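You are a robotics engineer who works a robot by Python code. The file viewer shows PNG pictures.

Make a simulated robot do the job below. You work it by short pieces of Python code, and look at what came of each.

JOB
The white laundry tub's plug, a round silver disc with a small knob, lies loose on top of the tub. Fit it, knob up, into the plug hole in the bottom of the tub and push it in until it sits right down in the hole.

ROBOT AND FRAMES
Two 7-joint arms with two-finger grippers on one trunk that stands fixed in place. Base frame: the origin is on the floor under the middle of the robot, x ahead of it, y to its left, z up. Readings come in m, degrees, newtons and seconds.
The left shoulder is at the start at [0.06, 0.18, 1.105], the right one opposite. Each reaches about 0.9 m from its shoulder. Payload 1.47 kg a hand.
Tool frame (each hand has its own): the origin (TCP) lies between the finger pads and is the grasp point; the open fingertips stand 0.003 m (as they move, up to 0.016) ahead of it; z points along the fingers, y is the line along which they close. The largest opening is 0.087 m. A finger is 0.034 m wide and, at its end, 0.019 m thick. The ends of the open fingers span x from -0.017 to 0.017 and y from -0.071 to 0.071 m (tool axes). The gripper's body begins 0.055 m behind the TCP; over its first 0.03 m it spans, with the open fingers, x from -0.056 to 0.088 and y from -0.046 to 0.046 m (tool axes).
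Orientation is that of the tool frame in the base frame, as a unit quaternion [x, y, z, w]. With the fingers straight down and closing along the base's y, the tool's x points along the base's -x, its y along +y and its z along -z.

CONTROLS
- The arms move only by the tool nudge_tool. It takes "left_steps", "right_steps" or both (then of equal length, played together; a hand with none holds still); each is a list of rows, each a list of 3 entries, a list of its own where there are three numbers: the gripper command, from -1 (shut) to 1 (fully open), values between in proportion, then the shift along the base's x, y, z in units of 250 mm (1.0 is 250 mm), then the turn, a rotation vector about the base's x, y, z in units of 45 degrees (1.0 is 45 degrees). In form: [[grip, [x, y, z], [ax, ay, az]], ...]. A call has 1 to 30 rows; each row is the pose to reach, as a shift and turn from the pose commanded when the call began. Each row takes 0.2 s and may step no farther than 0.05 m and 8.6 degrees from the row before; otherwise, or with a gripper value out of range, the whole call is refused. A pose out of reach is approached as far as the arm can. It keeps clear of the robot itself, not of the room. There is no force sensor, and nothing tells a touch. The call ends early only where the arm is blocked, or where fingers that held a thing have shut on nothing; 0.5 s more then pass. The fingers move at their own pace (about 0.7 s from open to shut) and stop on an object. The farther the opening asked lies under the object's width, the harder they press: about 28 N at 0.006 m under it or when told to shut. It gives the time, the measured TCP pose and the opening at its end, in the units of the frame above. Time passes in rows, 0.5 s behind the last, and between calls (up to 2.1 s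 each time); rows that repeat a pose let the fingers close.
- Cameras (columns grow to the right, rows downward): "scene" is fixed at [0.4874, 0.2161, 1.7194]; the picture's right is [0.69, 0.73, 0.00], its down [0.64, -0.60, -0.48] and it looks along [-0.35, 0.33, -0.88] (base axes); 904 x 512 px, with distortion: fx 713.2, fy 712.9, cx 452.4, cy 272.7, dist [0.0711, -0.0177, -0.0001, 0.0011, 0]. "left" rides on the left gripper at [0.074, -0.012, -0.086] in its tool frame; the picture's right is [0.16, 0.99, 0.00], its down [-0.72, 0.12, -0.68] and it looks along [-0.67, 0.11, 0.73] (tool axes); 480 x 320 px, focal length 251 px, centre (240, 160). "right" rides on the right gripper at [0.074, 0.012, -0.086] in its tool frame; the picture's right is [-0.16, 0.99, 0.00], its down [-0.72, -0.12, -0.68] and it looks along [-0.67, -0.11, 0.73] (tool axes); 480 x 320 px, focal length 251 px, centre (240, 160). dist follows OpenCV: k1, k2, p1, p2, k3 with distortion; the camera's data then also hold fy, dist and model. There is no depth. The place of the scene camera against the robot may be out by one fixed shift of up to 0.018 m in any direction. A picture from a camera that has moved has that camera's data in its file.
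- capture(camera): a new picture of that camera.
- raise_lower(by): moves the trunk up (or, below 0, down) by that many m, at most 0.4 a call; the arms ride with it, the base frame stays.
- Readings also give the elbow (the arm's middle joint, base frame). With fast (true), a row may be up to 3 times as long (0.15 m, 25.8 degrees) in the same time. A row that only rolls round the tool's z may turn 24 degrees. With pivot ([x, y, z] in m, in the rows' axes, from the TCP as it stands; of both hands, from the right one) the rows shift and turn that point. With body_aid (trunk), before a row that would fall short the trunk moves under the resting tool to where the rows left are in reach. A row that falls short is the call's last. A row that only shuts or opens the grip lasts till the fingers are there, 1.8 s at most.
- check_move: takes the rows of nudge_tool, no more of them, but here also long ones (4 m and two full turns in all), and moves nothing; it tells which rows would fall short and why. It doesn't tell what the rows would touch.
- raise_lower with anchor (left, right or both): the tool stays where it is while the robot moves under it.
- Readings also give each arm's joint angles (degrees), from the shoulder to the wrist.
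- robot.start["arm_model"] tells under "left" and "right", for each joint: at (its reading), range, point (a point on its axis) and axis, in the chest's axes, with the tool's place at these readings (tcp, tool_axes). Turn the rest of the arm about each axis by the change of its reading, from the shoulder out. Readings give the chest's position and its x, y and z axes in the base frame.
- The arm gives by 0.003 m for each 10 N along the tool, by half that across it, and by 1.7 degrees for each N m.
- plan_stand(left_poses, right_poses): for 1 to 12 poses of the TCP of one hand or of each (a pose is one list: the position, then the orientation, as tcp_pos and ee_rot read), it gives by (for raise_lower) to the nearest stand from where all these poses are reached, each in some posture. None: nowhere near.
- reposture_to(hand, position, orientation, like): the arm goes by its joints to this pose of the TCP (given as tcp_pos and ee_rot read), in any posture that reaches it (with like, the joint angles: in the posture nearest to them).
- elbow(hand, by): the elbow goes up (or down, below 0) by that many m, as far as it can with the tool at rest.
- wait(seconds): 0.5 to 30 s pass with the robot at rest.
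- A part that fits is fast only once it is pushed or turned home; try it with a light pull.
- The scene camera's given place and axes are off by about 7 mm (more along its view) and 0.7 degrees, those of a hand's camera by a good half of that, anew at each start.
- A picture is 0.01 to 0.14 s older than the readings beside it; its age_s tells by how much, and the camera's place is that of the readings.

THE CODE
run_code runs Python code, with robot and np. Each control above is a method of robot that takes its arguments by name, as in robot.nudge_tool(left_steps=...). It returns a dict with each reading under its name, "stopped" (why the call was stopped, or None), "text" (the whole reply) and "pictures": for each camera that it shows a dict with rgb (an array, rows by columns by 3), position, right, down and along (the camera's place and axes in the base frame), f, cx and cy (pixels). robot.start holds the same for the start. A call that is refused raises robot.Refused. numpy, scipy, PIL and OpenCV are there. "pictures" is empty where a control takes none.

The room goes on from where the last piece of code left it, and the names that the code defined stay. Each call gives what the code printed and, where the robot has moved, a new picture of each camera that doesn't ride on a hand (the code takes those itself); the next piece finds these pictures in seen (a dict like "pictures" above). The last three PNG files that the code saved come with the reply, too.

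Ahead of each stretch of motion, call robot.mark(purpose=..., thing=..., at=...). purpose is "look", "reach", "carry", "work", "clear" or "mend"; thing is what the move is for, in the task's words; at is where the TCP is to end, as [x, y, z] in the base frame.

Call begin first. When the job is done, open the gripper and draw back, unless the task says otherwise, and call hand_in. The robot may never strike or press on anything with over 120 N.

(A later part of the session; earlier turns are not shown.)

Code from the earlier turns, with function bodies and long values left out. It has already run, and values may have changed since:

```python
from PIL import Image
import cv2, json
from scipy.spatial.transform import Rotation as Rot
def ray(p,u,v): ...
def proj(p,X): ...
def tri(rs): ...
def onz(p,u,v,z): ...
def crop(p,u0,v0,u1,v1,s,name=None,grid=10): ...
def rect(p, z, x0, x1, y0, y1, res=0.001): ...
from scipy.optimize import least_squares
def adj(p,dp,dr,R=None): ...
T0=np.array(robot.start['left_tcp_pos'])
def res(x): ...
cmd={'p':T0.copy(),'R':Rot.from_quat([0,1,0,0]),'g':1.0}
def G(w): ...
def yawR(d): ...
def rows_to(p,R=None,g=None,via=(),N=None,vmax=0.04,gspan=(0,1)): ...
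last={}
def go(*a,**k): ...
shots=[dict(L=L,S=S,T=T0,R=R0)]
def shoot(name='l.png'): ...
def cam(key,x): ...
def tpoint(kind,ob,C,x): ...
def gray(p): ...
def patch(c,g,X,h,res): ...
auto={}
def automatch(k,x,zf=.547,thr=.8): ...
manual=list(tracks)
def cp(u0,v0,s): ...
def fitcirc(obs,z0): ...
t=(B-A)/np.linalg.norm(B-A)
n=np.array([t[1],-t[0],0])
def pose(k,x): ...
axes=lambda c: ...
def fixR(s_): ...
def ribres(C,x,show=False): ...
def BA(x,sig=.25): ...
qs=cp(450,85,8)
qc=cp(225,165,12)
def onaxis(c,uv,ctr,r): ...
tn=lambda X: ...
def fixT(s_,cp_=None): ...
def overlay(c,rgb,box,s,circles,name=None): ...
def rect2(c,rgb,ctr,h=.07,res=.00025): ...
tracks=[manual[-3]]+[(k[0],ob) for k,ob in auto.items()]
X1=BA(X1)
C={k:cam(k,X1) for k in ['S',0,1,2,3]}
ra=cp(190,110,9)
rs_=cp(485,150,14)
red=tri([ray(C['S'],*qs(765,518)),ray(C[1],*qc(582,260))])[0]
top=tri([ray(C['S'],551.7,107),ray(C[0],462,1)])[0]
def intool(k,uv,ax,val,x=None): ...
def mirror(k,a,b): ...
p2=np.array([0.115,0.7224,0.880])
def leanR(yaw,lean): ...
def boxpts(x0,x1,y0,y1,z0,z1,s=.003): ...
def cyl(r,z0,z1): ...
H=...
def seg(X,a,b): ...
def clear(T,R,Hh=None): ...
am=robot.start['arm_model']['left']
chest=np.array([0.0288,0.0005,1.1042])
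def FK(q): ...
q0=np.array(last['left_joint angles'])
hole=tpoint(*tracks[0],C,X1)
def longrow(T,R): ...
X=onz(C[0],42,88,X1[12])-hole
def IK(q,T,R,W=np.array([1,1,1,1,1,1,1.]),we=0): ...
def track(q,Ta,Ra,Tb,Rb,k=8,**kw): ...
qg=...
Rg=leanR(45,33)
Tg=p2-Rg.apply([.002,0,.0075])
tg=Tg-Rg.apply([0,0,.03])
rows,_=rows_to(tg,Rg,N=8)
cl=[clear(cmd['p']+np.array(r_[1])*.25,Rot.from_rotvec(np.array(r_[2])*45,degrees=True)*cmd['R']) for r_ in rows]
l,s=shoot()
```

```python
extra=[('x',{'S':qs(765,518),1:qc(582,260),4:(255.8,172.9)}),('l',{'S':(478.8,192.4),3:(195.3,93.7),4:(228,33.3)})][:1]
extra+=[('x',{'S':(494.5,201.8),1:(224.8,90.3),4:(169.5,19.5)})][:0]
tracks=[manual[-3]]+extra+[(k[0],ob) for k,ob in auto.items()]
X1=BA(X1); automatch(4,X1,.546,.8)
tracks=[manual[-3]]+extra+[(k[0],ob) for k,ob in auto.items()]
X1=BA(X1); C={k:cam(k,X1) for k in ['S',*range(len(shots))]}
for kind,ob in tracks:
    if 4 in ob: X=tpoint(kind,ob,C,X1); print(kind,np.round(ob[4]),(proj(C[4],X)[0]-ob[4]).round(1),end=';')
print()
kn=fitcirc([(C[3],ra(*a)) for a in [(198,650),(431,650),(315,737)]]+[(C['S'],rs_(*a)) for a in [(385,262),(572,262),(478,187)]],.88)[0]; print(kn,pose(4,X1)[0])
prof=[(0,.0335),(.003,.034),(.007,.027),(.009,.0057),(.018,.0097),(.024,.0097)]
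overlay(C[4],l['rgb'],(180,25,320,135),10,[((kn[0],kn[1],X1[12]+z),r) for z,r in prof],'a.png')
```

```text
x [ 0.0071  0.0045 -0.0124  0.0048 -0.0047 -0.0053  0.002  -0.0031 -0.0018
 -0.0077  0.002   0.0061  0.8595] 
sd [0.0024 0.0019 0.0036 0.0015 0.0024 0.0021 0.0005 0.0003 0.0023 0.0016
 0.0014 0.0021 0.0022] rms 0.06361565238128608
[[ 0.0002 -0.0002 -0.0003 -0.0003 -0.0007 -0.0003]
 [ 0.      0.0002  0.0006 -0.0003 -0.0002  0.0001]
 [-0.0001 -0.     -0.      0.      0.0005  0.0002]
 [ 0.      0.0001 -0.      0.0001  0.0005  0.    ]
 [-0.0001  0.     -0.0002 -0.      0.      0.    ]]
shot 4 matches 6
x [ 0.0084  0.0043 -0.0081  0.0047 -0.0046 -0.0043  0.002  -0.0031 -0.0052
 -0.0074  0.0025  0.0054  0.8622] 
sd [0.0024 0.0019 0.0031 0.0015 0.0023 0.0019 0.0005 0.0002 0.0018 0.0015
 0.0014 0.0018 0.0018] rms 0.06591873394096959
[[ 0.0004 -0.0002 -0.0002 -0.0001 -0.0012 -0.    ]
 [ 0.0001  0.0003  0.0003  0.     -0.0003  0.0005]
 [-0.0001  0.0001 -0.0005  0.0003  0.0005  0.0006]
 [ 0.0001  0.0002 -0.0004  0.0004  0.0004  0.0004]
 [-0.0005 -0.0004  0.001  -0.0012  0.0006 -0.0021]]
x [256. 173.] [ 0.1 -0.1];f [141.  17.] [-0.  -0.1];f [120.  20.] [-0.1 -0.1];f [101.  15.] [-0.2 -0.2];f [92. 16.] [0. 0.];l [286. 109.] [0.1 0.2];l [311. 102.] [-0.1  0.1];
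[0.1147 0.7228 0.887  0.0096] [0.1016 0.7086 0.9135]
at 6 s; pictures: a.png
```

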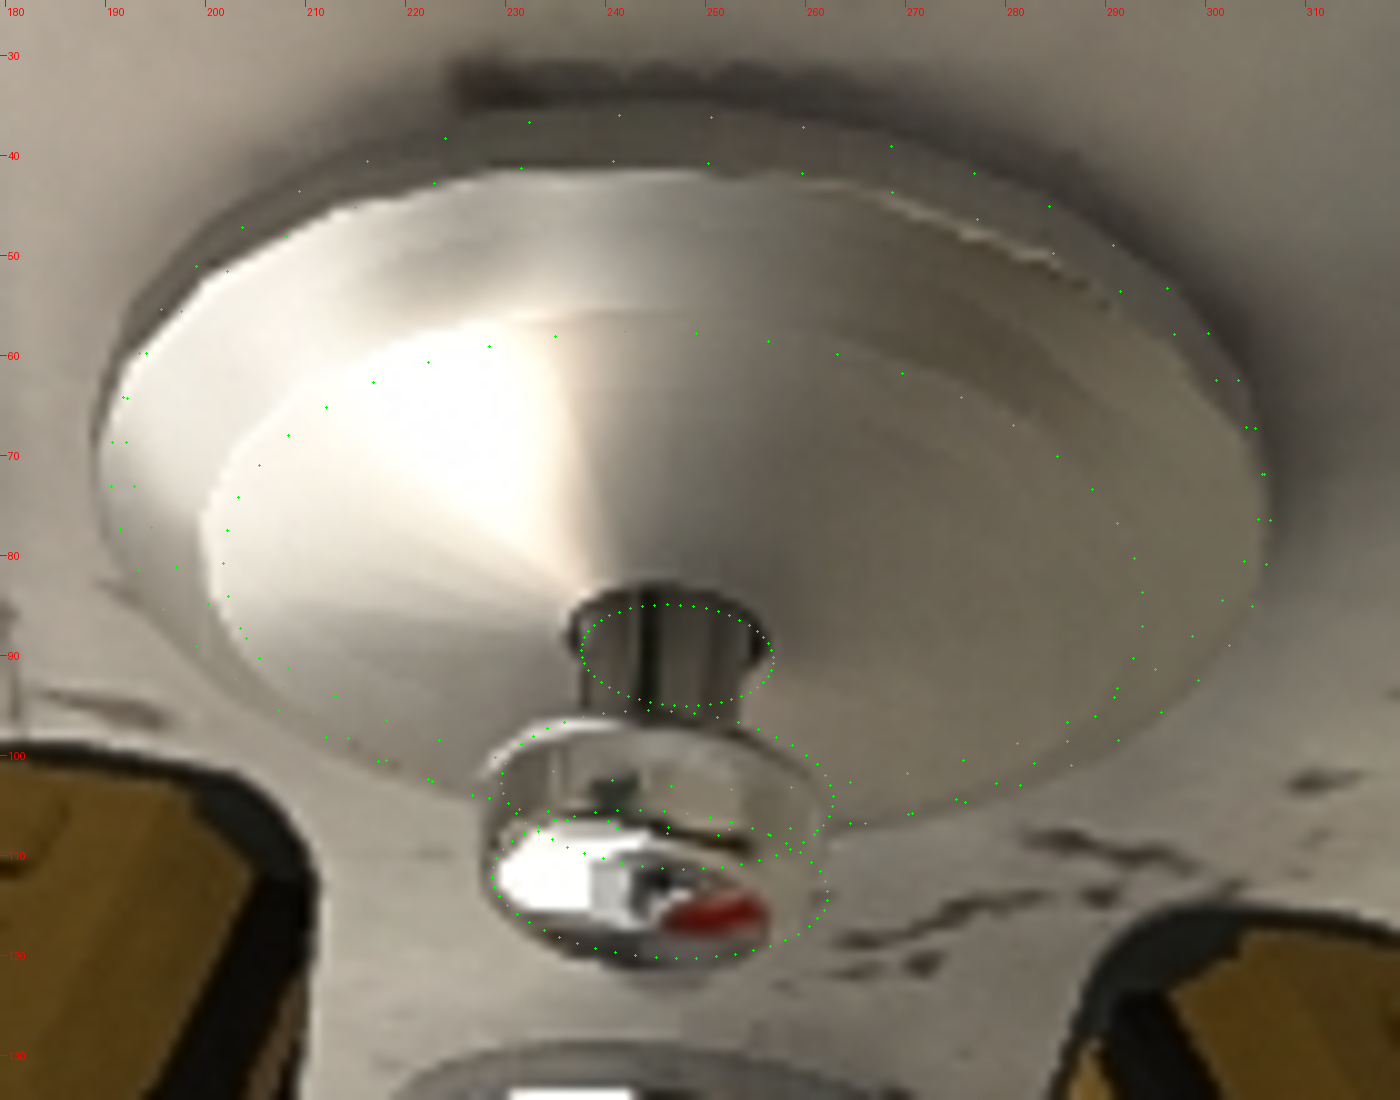

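```python
def side(k,xv=.0155,res=.0001):
    T,R=pose(k,X1); ys=np.arange(-.08,.08,res); zs=np.arange(-.015,.025,res); Y,Z=np.meshgrid(ys,zs)
    uv=proj(C[k],T+np.stack([0*Y.ravel()+xv,Y.ravel(),Z.ravel()],1)@R.T).astype(np.float32).reshape(Y.shape+(2,))
    im=cv2.remap(shots[k]['L']['rgb'],uv[...,0],uv[...,1],cv2.INTER_CUBIC); im=(255*(im/255.)**.6).astype(np.uint8)
    im[::50,::4]=(255,0,0); im[150,:]=(0,255,0); im[::4,::100]=(255,0,0); im[:,800]=(0,255,0); return im
Image.fromarray(np.vstack([side(0),side(4)])).save('a.png')
T,R=pose(4,X1); print('knob in tool',R.T@(np.array([0.1150,0.7224,X1[12]+.0215])-T))
```

```text
knob in tool [0.     0.0002 0.0355]
at 6 s; pictures: a.png
```

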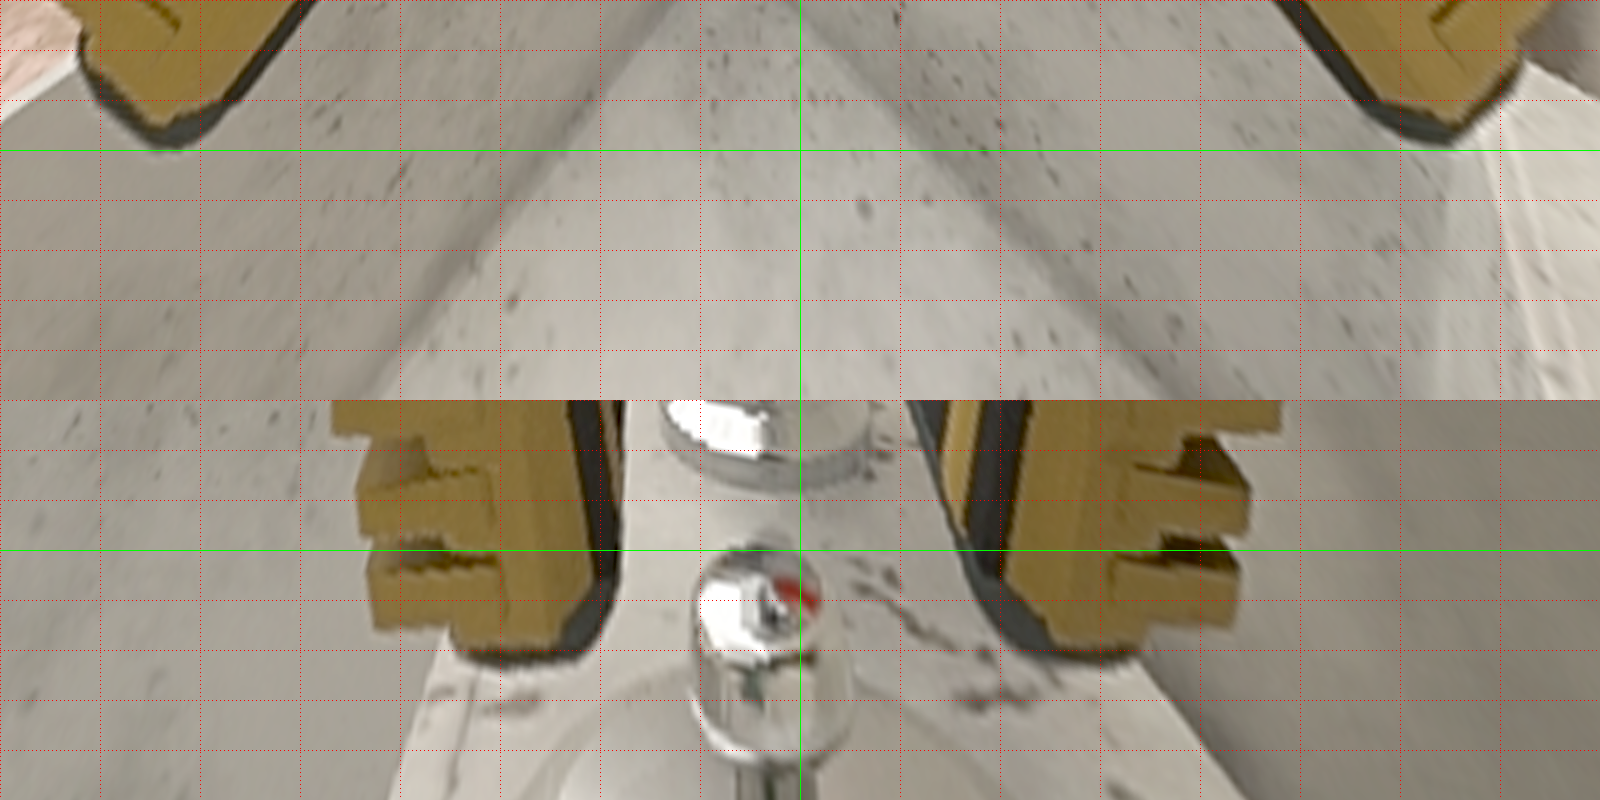

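```python
tg=cmd['p']+Rg.apply([-.003,0,.031]); print(tg,clear(tg,Rg))
robot.mark(purpose='reach',thing='plug',at=[float(v) for v in tg])
rows,c=rows_to(tg,N=4); rows+=[[-1.0,rows[-1][1],rows[-1][2]]]; c['g']=-1.0
def run(rows,c):
    r=robot.nudge_tool(left_steps=rows); cmd.update(c); last.update(r)
    print('stopped:',r['stopped'],'| cmd',c['p'],{k:v for k,v in r.items() if k.startswith('left') or k in('time_s','chest position')}); return r
r=run(rows,c)
l,s=shoot(); fixR(shots[-1]); fixT(shots[-1],cmd['p']); crop(s,440,80,620,210,6,'a.png')
```

```text
[0.1155 0.7229 0.8882] [11.5668 14.854  64.1237 16.3958]
stopped: None | cmd [0.1155 0.7229 0.8882] {'time_s': 8.2, 'left_tcp_pos': [0.1138, 0.7215, 0.8898], 'left_ee_rot': [-0.368, 0.886, 0.109, 0.26], 'left_opening': 0.0091, 'left_joint angles': [109.9, 26.7, 22.0, 108.2, 74.2, 16.0, -120.6], 'left_elbow': [0.0064, 0.463, 1.3317], "left joints allow a turn about the tool's z of": [100.0, -300.0], 'chest position': [0.0287, 0.0, 1.1038]}
shot 5
[[0.1138 0.7215 0.8898]
 [0.1134 0.7217 0.8893]
 [0.1155 0.7229 0.8882]]
at 8 s; pictures: scene, l.png, a.png
```

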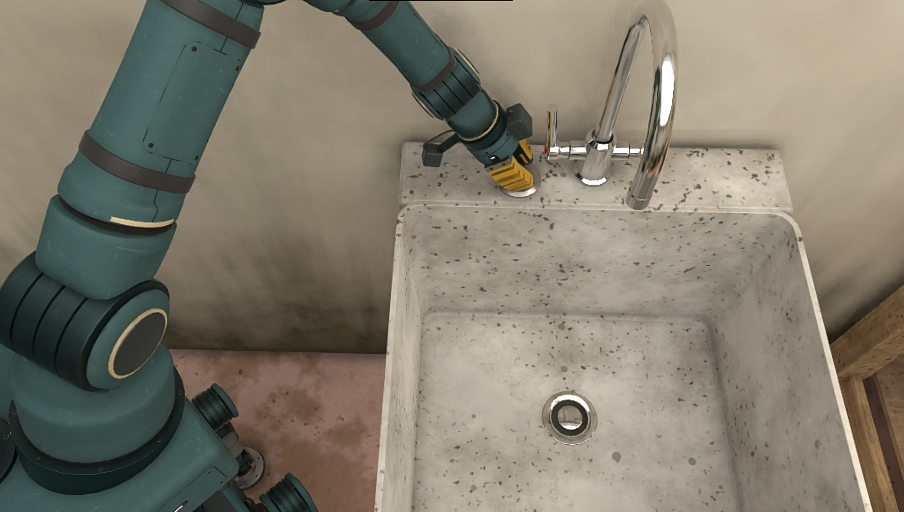

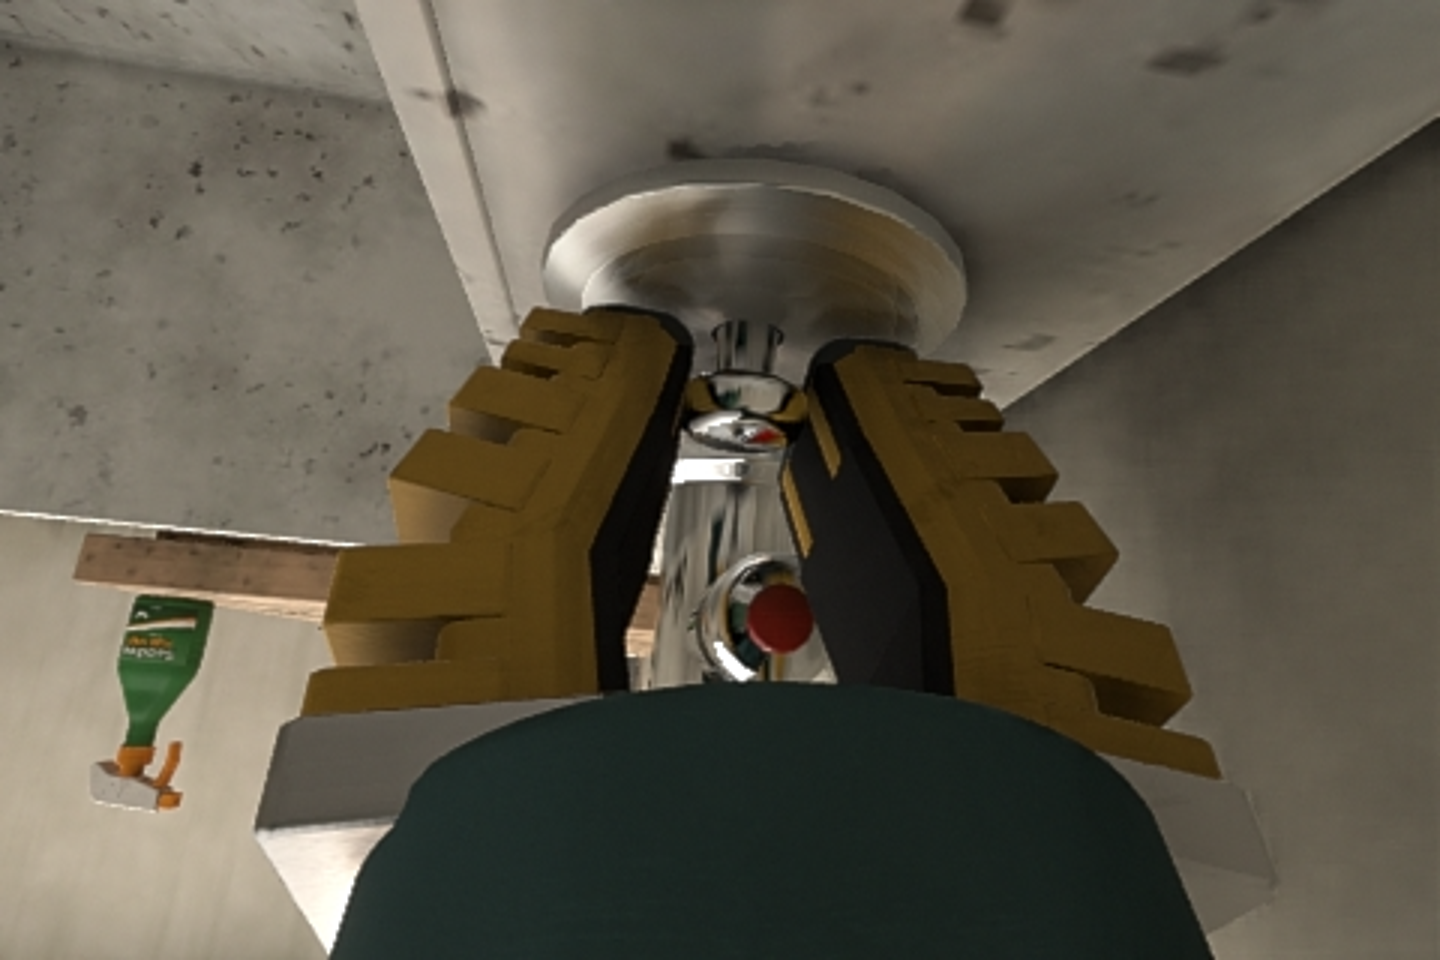

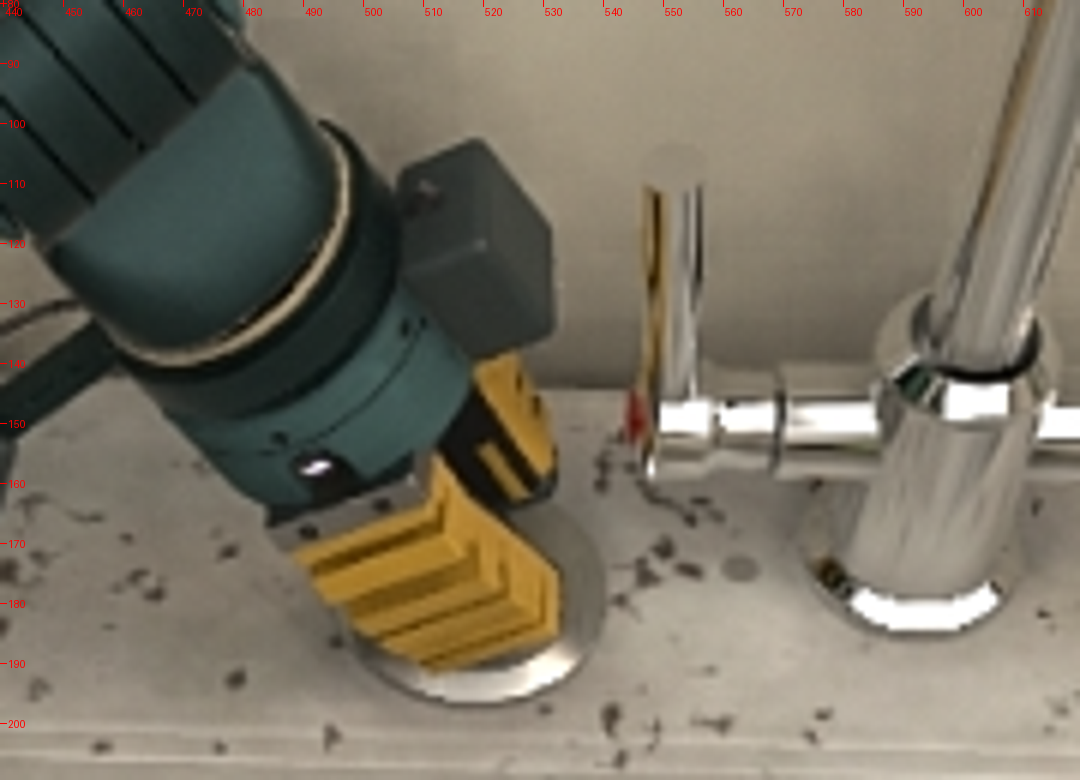

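```python
fixT(shots[5])
tg=cmd['p']-.010*t+.010*n+[0,0,.025]
robot.mark(purpose='carry',thing='plug',at=[float(v) for v in tg])
r=go(tg,via=[cmd['p']-.005*t+[0,0,.018]],N=4)
l,s=shoot(); fixR(shots[-1]); fixT(shots[-1],cmd['p'])
```

```text
[[0.1138 0.7215 0.8898]
 [0.1134 0.7217 0.8893]]
stopped: None | cmd [0.1154 0.7087 0.9132] {'time_s': 9.2, 'left_tcp_pos': [0.1153, 0.7084, 0.9141], 'left_ee_rot': [-0.367, 0.886, 0.109, 0.262], 'left_opening': 0.007, 'left_joint angles': [110.4, 22.1, 21.7, 111.7, 73.9, 17.4, -119.0], 'left_elbow': [0.0128, 0.4436, 1.3505], "left joints allow a turn about the tool's z of": [80.0, -290.0], 'chest position': [0.0288, 0.0004, 1.1037]}
shot 6
[[0.1153 0.7084 0.9141]
 [0.1145 0.7078 0.9143]
 [0.1154 0.7087 0.9132]]
at 9 s; pictures: scene, l.png
```

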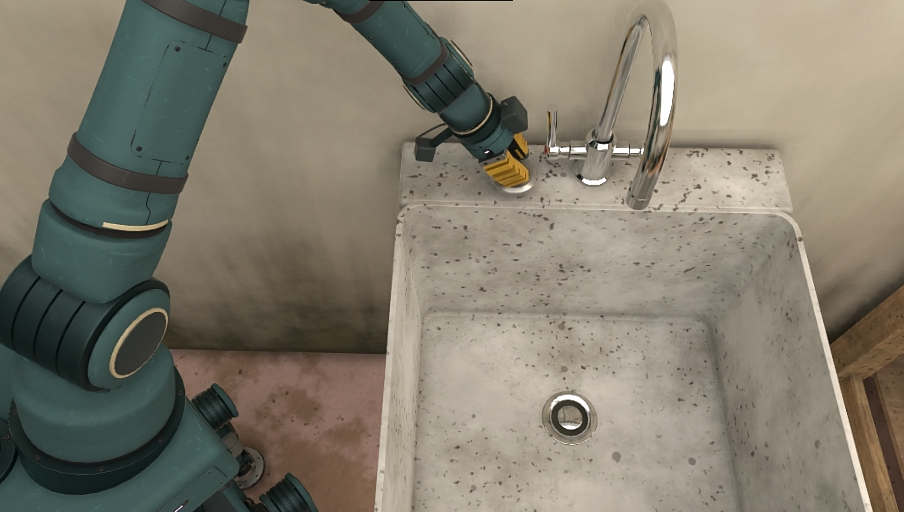

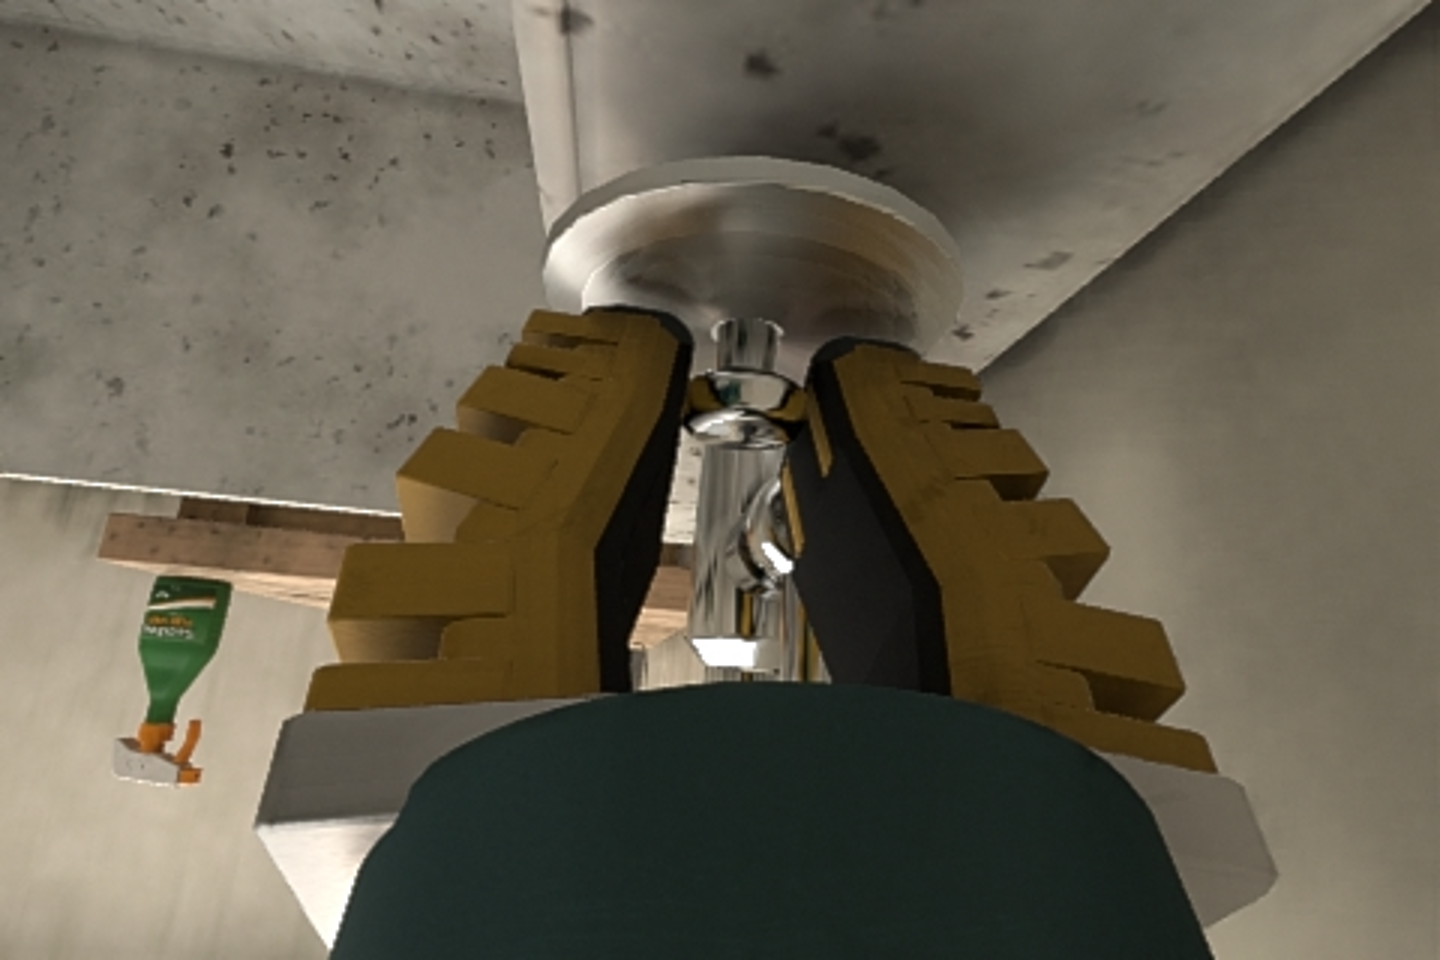

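```python
C={k:cam(k,X1) for k in ['S',*range(len(shots))]}
hole=tpoint(*tracks[0],C,X1); print('hole',hole); zl=X1[12]
W_=lambda a,b,z:np.array([*(hole+a*t+b*n)[:2],z])
rim=np.array([W_(a,b,zl) for a in(-.268,.268) for b in np.linspace(-.3,.26,57)]+[W_(a,b,zl) for b in(-.207,-.25,.255) for a in np.linspace(-.27,.27,55)])
sp=np.array([W_(0,-.17+.088*np.cos(a),1.17+.09*np.sin(a)) for a in np.linspace(0,np.pi,20)]+[W_(0,-.082,z) for z in np.linspace(1.055,1.17,12)]+[W_(0,-.258,z) for z in np.linspace(.86,1.17,25)]+[W_(-.075,-.258,z) for z in np.linspace(.9,1,10)])
def armclear(q):
    T,R,p=FK(q); segs=[(p[1],p[3],.07),(p[3],p[5],.05),(p[4],p[5],.048),(p[5],T-R[:,2]*.03,.045),(T+R@[-.045,0,-.08],T+R@[.075,-.012,-.086],.025)]
    return min(seg(rim,a,b).min()-r for a,b,r in segs),min(seg(sp,a,b).min()-r-.012 for a,b,r in segs)
def sim(rows):
    q=np.array(last['left_joint angles']); out=[];Ta,Ra=cmd['p'],cmd['R']
    for r_ in rows:
        Tb=cmd['p']+np.array(r_[1])*.25;Rb=Rot.from_rotvec(np.array(r_[2])*45,degrees=True)*cmd['R']; q=track(q,Ta,Ra,Tb,Rb,2); Ta,Ra=Tb,Rb; out.append(np.r_[q,armclear(q)])
    return np.array(out)
tgH=hole+[0,0,.06]
for yaw in (-30,-15,0,15,45):
    rows,c=rows_to(tgH,leanR(yaw,33),via=[W_(-.07,-.07,.93),W_(0,0,.82)],vmax=.045)
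    o=sim(rows); e=FK(o[-1,:7])[2][3]; print(yaw,len(rows),o[-1,:7].round(0),'min j6',np.abs(o[:,5]).min().round(0),'j7',o[:,6].min().round(0),'clear',o[:,7:].min(0),o[-1,7:],'elbow',np.round([(e-hole)@t,(e-hole)@n,e[2]],3),robot.check_move(left_steps=rows)['text'])
```

```text
hole [0.3729 0.6162 0.5506]
-30 16 [  72.   72.    7.   65.   34.   36. -133.] min j6 13.0 j7 -133.0 clear [0.0321 0.0031] [0.0595 0.0928] elbow [-0.207 -0.076  1.058] every row is in reach
-15 16 [  73.   70.    8.   73.   50.   26. -136.] min j6 5.0 j7 -138.0 clear [0.0321 0.0032] [0.0646 0.0969] elbow [-0.209 -0.084  1.072] every row is in reach
0 16 [  73.   68.    8.   79.   78.   18. -151.] min j6 8.0 j7 -173.0 clear [0.0321 0.0032] [0.0757 0.1   ] elbow [-0.209 -0.086  1.082] every row is in reach
15 16 [  71.   67.    7.   85.  120.   17. -178.] min j6 9.0 j7 -180.0 clear [0.0321 0.0032] [0.0867 0.0987] elbow [-0.204 -0.076  1.09 ] every row is in reach
45 16 [  54.   68.  -11.   90.  167.   28. -179.] min j6 10.0 j7 -179.0 clear [0.0321 0.0032] [0.092  0.1014] elbow [-0.172  0.011  1.103] every row is in reach
at 9 s; pictures: scene
```

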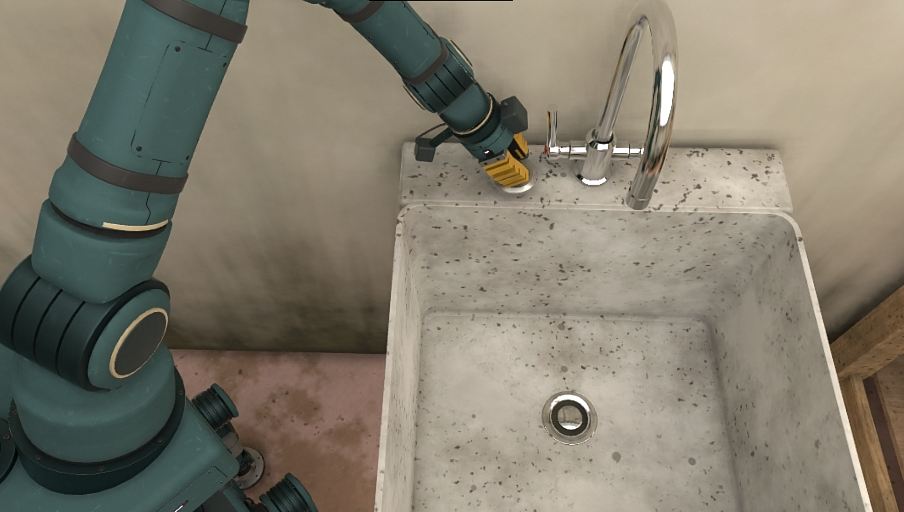

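```python
print('floor back edge n',(onz(C['S'],560,318,.556)-hole)@n)
rows,c=rows_to(tgH,leanR(-30,33),via=[W_(-.11,-.04,.94),W_(0,0.01,.80)],vmax=.04)
o=sim(rows); print(np.c_[o[:,:7].round(0),(o[:,7:]*1000).round(0)])
print(np.round([clear(cmd['p']+np.array(r_[1])*.25,Rot.from_rotvec(np.array(r_[2])*45,degrees=True)*cmd['R']) for r_ in rows[:6]]))
q=track(o[-1,:7],tgH,c['R'],hole+[0,0,.01],c['R']); print(q,armclear(q))
print(robot.check_move(left_steps=rows+[[-1,*longrow(hole+[0,0,.005],c['R'])[1:]]])['text'])
```

```text
floor back edge n -0.1794992343579141
[[ 110.   22.   22.  112.   74.   18. -120.   32.    4.]
 [ 110.   21.   23.  113.   74.   18. -121.   35.    7.]
 [ 110.   20.   24.  115.   75.   18. -123.   35.   14.]
 [ 110.   20.   25.  117.   75.   17. -126.   35.   27.]
 [ 108.   20.   27.  119.   76.   17. -128.   42.   46.]
 [ 107.   20.   29.  120.   76.   15. -131.   54.   69.]
 [ 104.   23.   31.  120.   76.   13. -134.   69.   82.]
 [ 101.   26.   31.  118.   74.   11. -136.   76.   81.]
 [  96.   31.   29.  115.   69.   11. -136.   83.   93.]
 [  90.   36.   25.  111.   64.   12. -135.   90.   84.]
 [  85.   41.   20.  105.   59.   15. -134.   96.   79.]
 [  80.   47.   16.   99.   54.   18. -134.   80.   74.]
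 [  77.   52.   13.   92.   50.   22. -133.   69.   72.]
 [  75.   57.   10.   86.   46.   26. -133.   65.   72.]
 [  73.   62.    8.   79.   43.   29. -134.   63.   74.]
 [  72.   66.    6.   74.   41.   32. -134.   61.   78.]
 [  71.   69.    5.   69.   39.   35. -134.   61.   83.]
 [  71.   72.    4.   66.   38.   37. -134.   61.   88.]
 [  71.   72.    4.   65.   38.   37. -134.   61.   90.]]
[[ 21.  21.  74.  29.]
 [ 19.  19.  72.  37.]
 [ 19.  15.  69.  48.]
 [ 36.  28.  71.  63.]
 [ 61.  54.  81.  82.]
 [ 86.  81. 100. 102.]]
[  70.7312   81.3203    3.2532   53.4165   36.9558   39.5758 -133.3624] (np.float64(0.06882819112892952), np.float64(0.11395876172072912))
every row is in reach
at 9 s; pictures: scene
```

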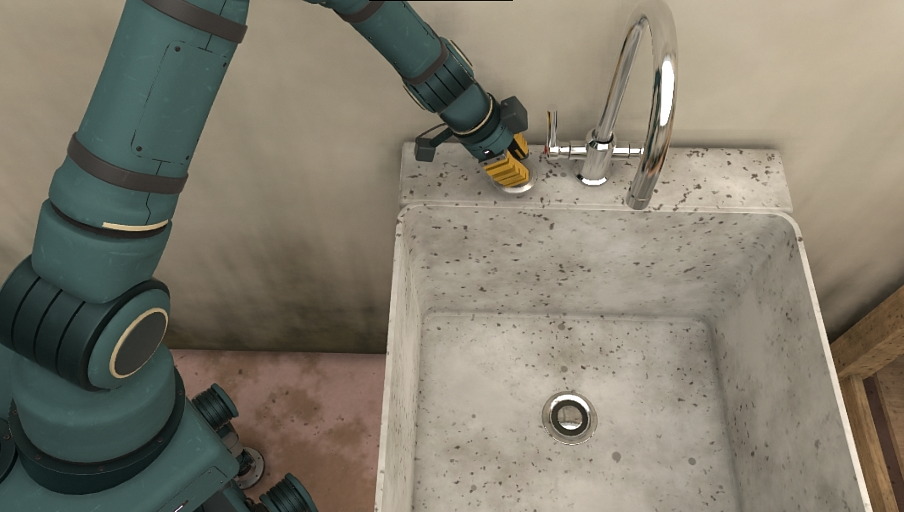

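```python
Rh=leanR(-30,33); fw=np.array([np.cos(np.radians(-30)),np.sin(np.radians(-30)),0]); sw=np.array([-fw[1],fw[0],0])
tg=hole+[0,0,.05]-.0014*fw
robot.mark(purpose='carry',thing='plug',at=[float(v) for v in tg])
r=go(tg,Rh,via=[W_(-.12,-.04,.94),W_(0,0.01,.80)],vmax=.04)
l,s=shoot(); fixR(shots[-1]); fixT(shots[-1],cmd['p']); crop(s,490,330,650,470,6,'a.png')
```

```text
stopped: None | cmd [0.3717 0.6169 0.6006] {'time_s': 13.4, 'left_tcp_pos': [0.3716, 0.6149, 0.5995], 'left_ee_rot': [0.247, 0.926, -0.074, 0.274], 'left_opening': 0.007, 'left_joint angles': [70.8, 73.7, 3.5, 63.2, 38.4, 37.7, -134.8], 'left_elbow': [0.1778, 0.5236, 1.0502], "left joints allow a turn about the tool's z of": [80.0, -320.0], 'chest position': [0.0299, 0.0006, 1.1014]}
shot 7
[[0.3716 0.6149 0.5995]
 [0.3724 0.6161 0.6009]
 [0.3717 0.6169 0.6006]]
at 13 s; pictures: scene, l.png, a.png
```

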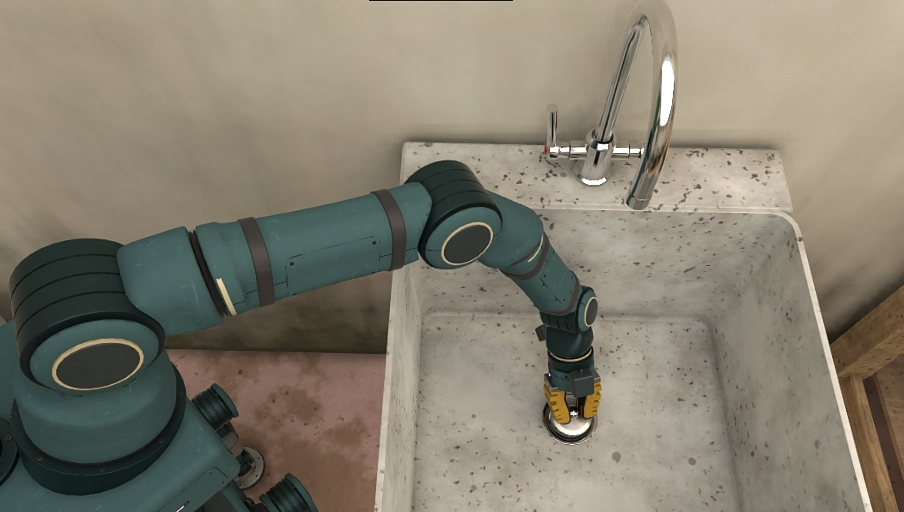

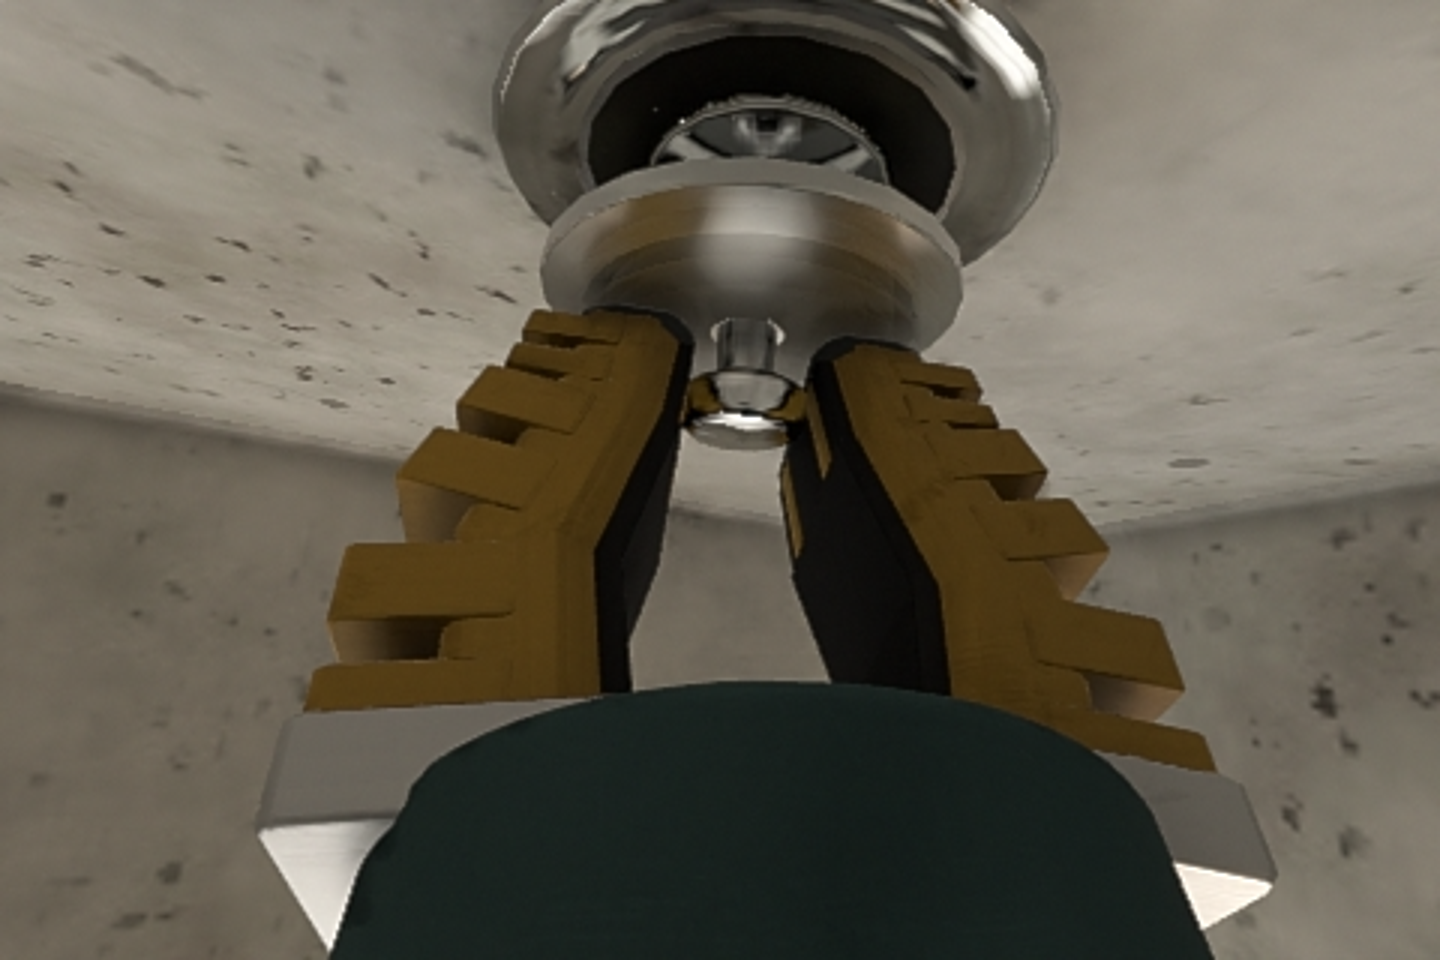

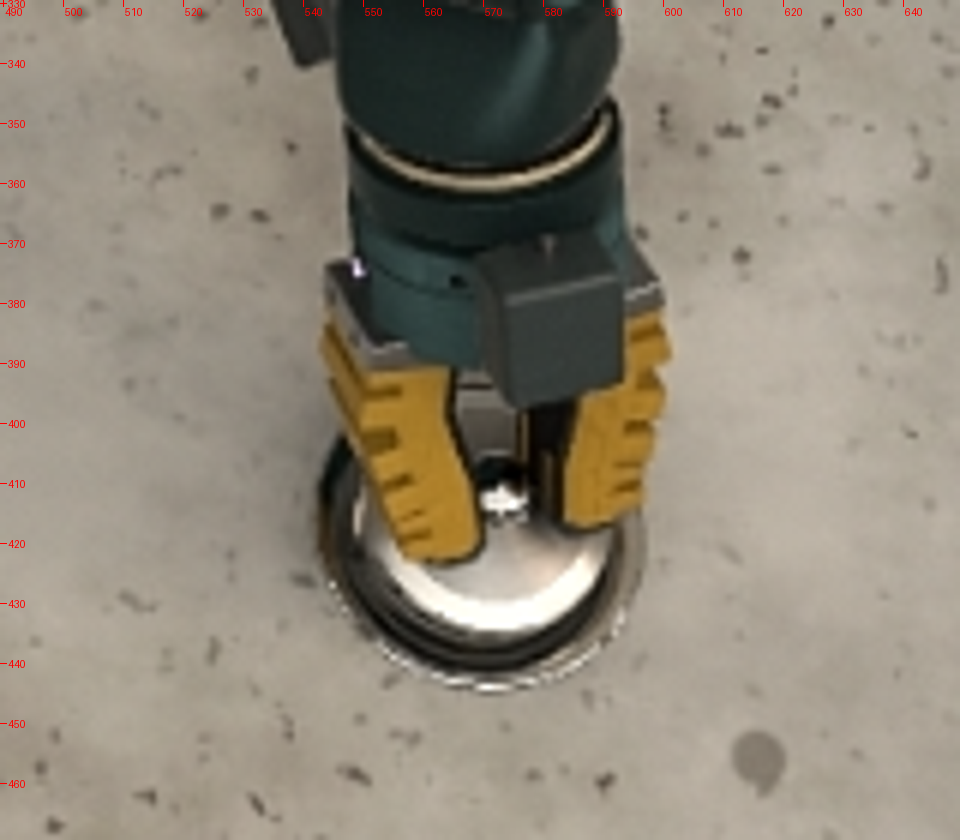

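```python
X1=np.r_[X1,np.zeros(14+6*len(shots)-len(X1))]
for k in (5,6,7): automatch(k,X1,.550,.82)
tracks=[manual[-3]]+extra+[(k[0],ob) for k,ob in auto.items()]
X1=BA(X1); C={k:cam(k,X1) for k in ['S',*range(len(shots))]}
for kind,ob in tracks:
    if 7 in ob: X=tpoint(kind,ob,C,X1); print(np.round(ob[7]),X[2].round(4),(proj(C[7],X)[0]-ob[7]).round(1),end=';')
print('\nhole',tpoint(*tracks[0],C,X1),pose(7,X1)[0])
br=lambda p:dict(p,rgb=(255*(p['rgb']/255.)**.65).astype(np.uint8))
crop(br(l),155,0,365,130,8,'a.png'); crop(s,535,385,605,450,13,'b.png')
```

```text
shot 5 matches 4
shot 6 matches 5
shot 7 matches 14
x [ 0.0081  0.0061 -0.013   0.0051 -0.0038 -0.0029  0.0017 -0.0032 -0.0027
 -0.0078  0.0029  0.0042  0.8604] 
sd [0.0022 0.0015 0.0016 0.0012 0.0019 0.0016 0.0004 0.0002 0.0012 0.0011
 0.0011 0.0014 0.0013] rms 0.06857162688072138
[[ 0.0003  0.0001 -0.0008 -0.     -0.001   0.0001]
 [ 0.      0.0004  0.0004  0.0002 -0.0003  0.0006]
 [-0.0001  0.0001 -0.0002  0.0004  0.0005  0.0007]
 [ 0.      0.0002 -0.0002  0.0004  0.0005  0.0006]
 [-0.0012 -0.0006  0.0007 -0.0016  0.0012 -0.0022]
 [ 0.0004  0.      0.0007  0.0002 -0.001  -0.0001]
 [-0.     -0.0001 -0.0001 -0.0001  0.0001 -0.0001]
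 [ 0.0003 -0.0003 -0.0003  0.0001  0.0001 -0.0002]]
[349.  99.] 0.5507 [-0. -0.];[400. 133.] 0.5506 [-0.  -0.1];[103.  55.] 0.5504 [-0.  -0.1];[142.  85.] 0.5504 [0.2 0.1];[78. 81.] 0.5502 [-0.1 -0.1];[128.  94.] 0.5502 [-0.1 -0.2];[141. 104.] 0.5502 [ 0. -0.];[71. 92.] 0.5502 [-0. -0.];[51. 94.] 0.5501 [ 0. -0.];[114. 107.] 0.5502 [ 0.  -0.1];[ 93. 104.] 0.5502 [-0.  -0.1];[ 98. 109.] 0.5501 [ 0. -0.];[ 65. 106.] 0.5501 [-0. -0.];[ 80. 109.] 0.5501 [ 0. -0.];
hole [0.3717 0.6168 0.5498] [0.3722 0.6157 0.6   ]
at 13 s; pictures: a.png, b.png
```

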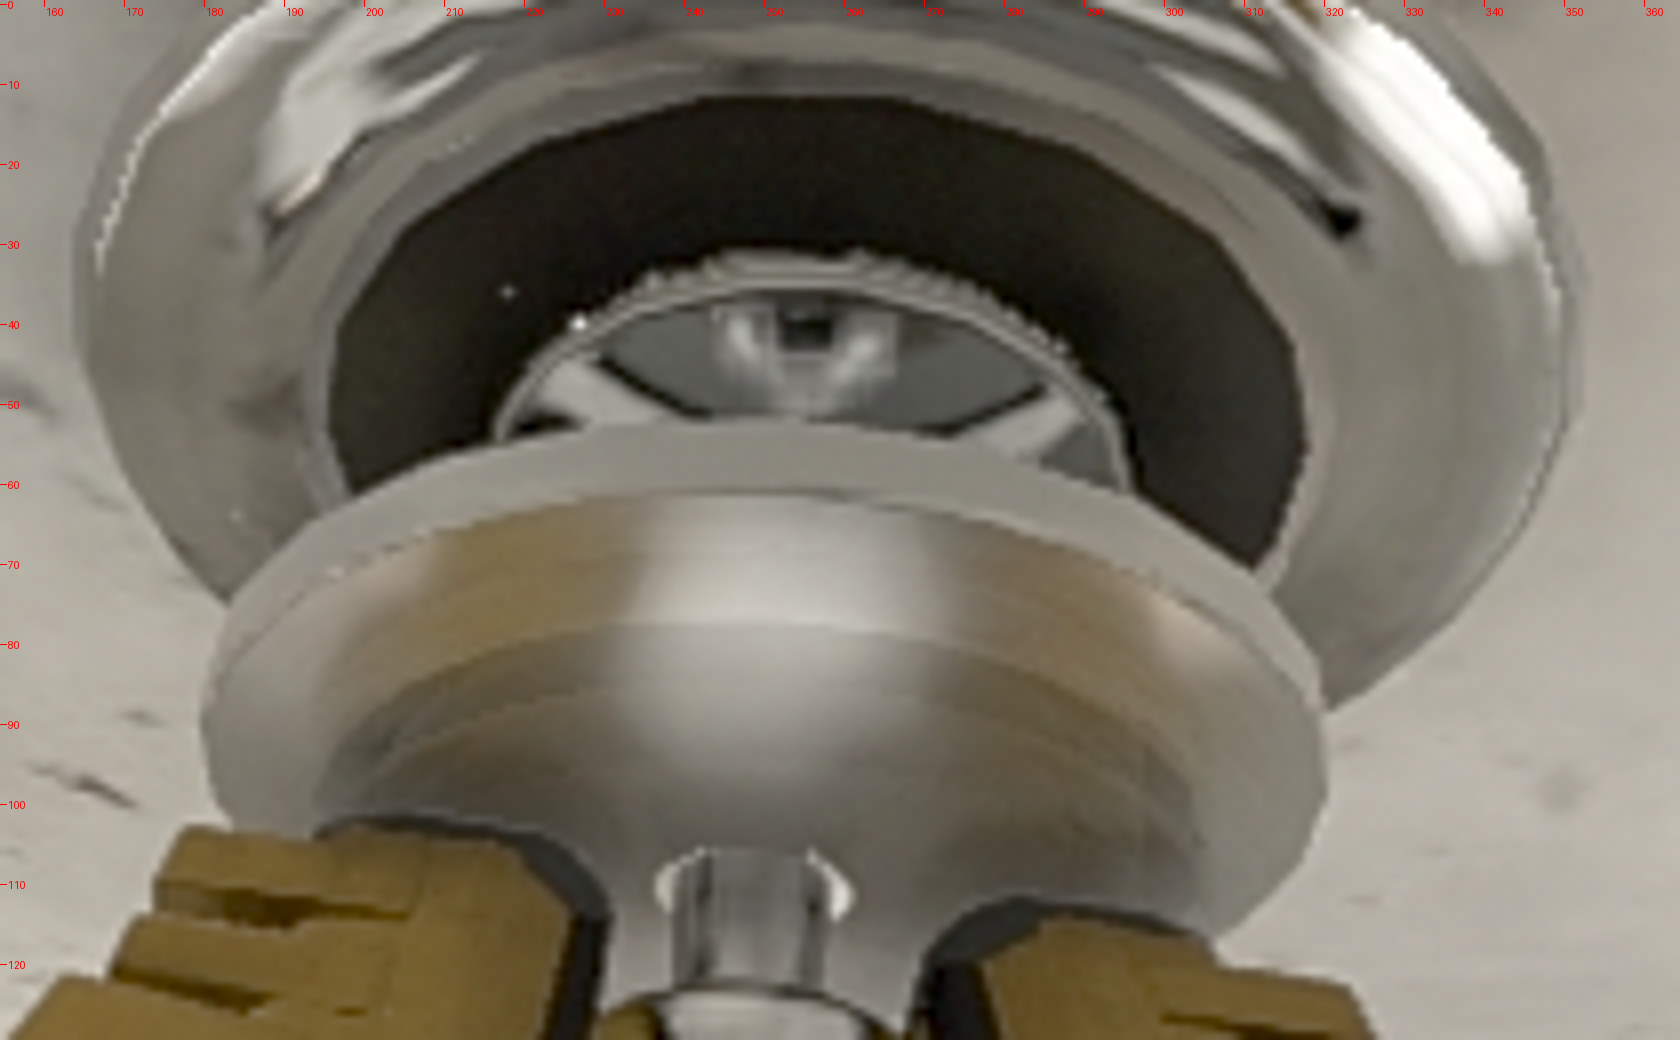

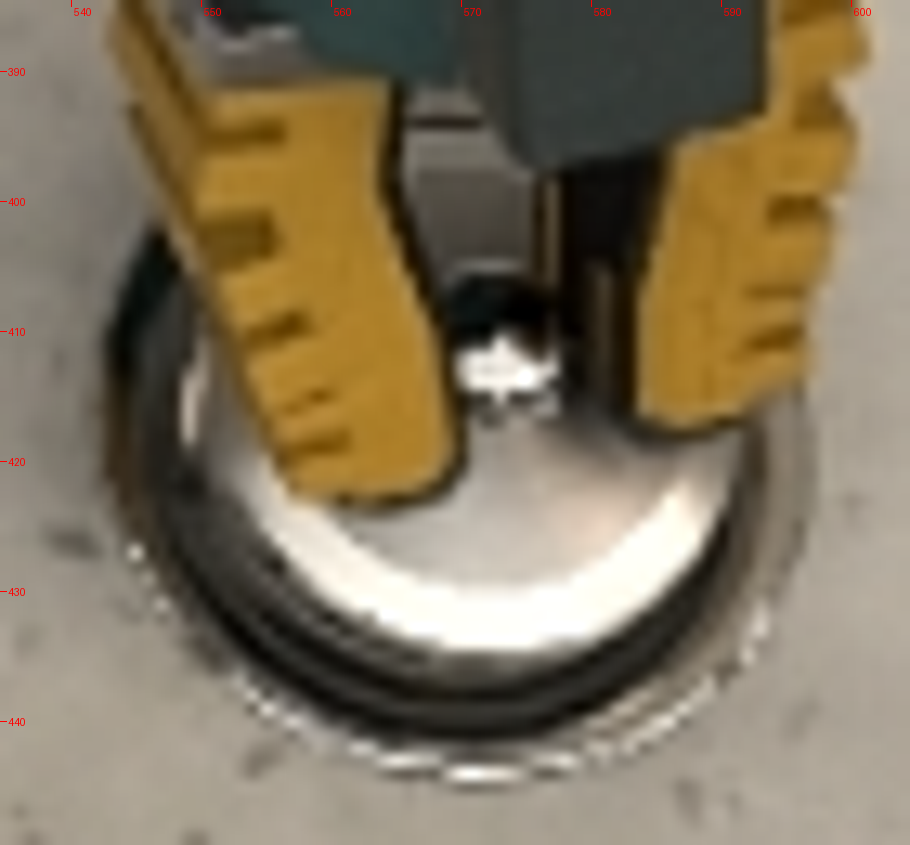

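```python
ha=cp(155,0,8); hb=cp(530,380,11); hc=cp(535,385,13)
print('flange',fitcirc([(C[7],ha(*a)) for a in [(213,5),(118,130),(73,270),(85,390),(140,510),(220,603),(1335,708),(1450,635),(1545,525),(1582,390),(1578,280),(1540,140),(1430,5)]]+[(C['S'],hb(*a)) for a in [(420,120),(747,450),(450,718),(130,400),(215,205),(670,230),(670,640),(225,620)]],.55))
dk=fitcirc([(C[7],ha(*a)) for a in [(347,490),(329,420),(338,330),(410,230),(535,152),(700,97),(895,97),(1080,152),(1215,237),(1292,345),(1307,450),(1275,545)]]+[(C['S'],hb(*a)) for a in [(420,217),(638,430),(450,616),(234,400),(290,272),(585,280),(580,560),(295,555)]],.55); print('dark',dk)
print('inner',fitcirc([(C[7],ha(*a)) for a in [(492,430),(560,330),(660,275),(800,250),(950,278),(1070,350),(1135,480)]]+[(C['S'],hb(*a)) for a in [(430,283),(573,420),(445,548),(305,400)]],.55))
rimtop=[ha(*a) for a in [(203,735),(225,670),(330,578),(450,530),(640,495),(780,490),(1000,525),(1150,590),(1270,680),(1326,780),(1290,870),(1220,935),(222,810)]]
pr=fitcirc([(C[7],uv) for uv in rimtop]+[(C['S'],hc(*a)) for a in [(490,688),(748,440),(690,580),(600,655),(330,640)]],.575); print('plug rim',pr)
p4=cp(180,25,10)
print('ledge rim',fitcirc([(C[4],p4(*a)) for a in [(97,440),(205,283),(350,208),(500,171),(750,173),(1000,240),(1200,360),(1270,510),(1200,690),(1030,790),(850,828),(400,775),(200,660),(115,550)]]+[(C['S'],rs_(*a)) for a in [(460,128),(783,400),(470,660),(139,400),(230,580),(700,580),(700,220)]],.865),X1[12])
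def fit_tilt(c,uvs,ctr,r):
    def f(q):
        nn=np.array([q[3],q[4],1]); out=[]
        for uv in uvs:
            o,d=ray(c,*uv); X=o+d*((q[:3]-o)@nn)/(d@nn); out.append(np.linalg.norm(X-q[:3])-r)
        return np.array(out)*1000
    o=least_squares(f,np.r_[ctr,0,0],x_scale=[.001]*3+[.02]*2); return o.x[:3],np.degrees(o.x[3:]),np.abs(o.fun).max()
for rr in (.034,.0344): print(rr,fit_tilt(C[7],rimtop,pr[0][:3],rr))
```

```text
flange (array([0.3722, 0.6172, 0.5509, 0.046 ]), np.float64(0.001561395237514654))
dark (array([0.3717, 0.6172, 0.5511, 0.0306]), np.float64(0.0013476000409898478))
inner (array([0.3721, 0.6172, 0.5511, 0.0203]), np.float64(0.00045544058753033134))
plug rim (array([0.3751, 0.6134, 0.5732, 0.0342]), np.float64(0.001676773176318036))
ledge rim (array([0.1144, 0.7225, 0.864 , 0.0339]), np.float64(0.0006462137323797121)) 0.8604422559670611
0.034 (array([0.3745, 0.6142, 0.5738]), array([0.4972, 0.9743]), np.float64(0.3905340042801228))
0.0344 (array([0.3757, 0.6136, 0.5731]), array([0.4972, 0.9743]), np.float64(0.39512825576543814))
at 13 s; pictures: none, as the robot has not moved
```

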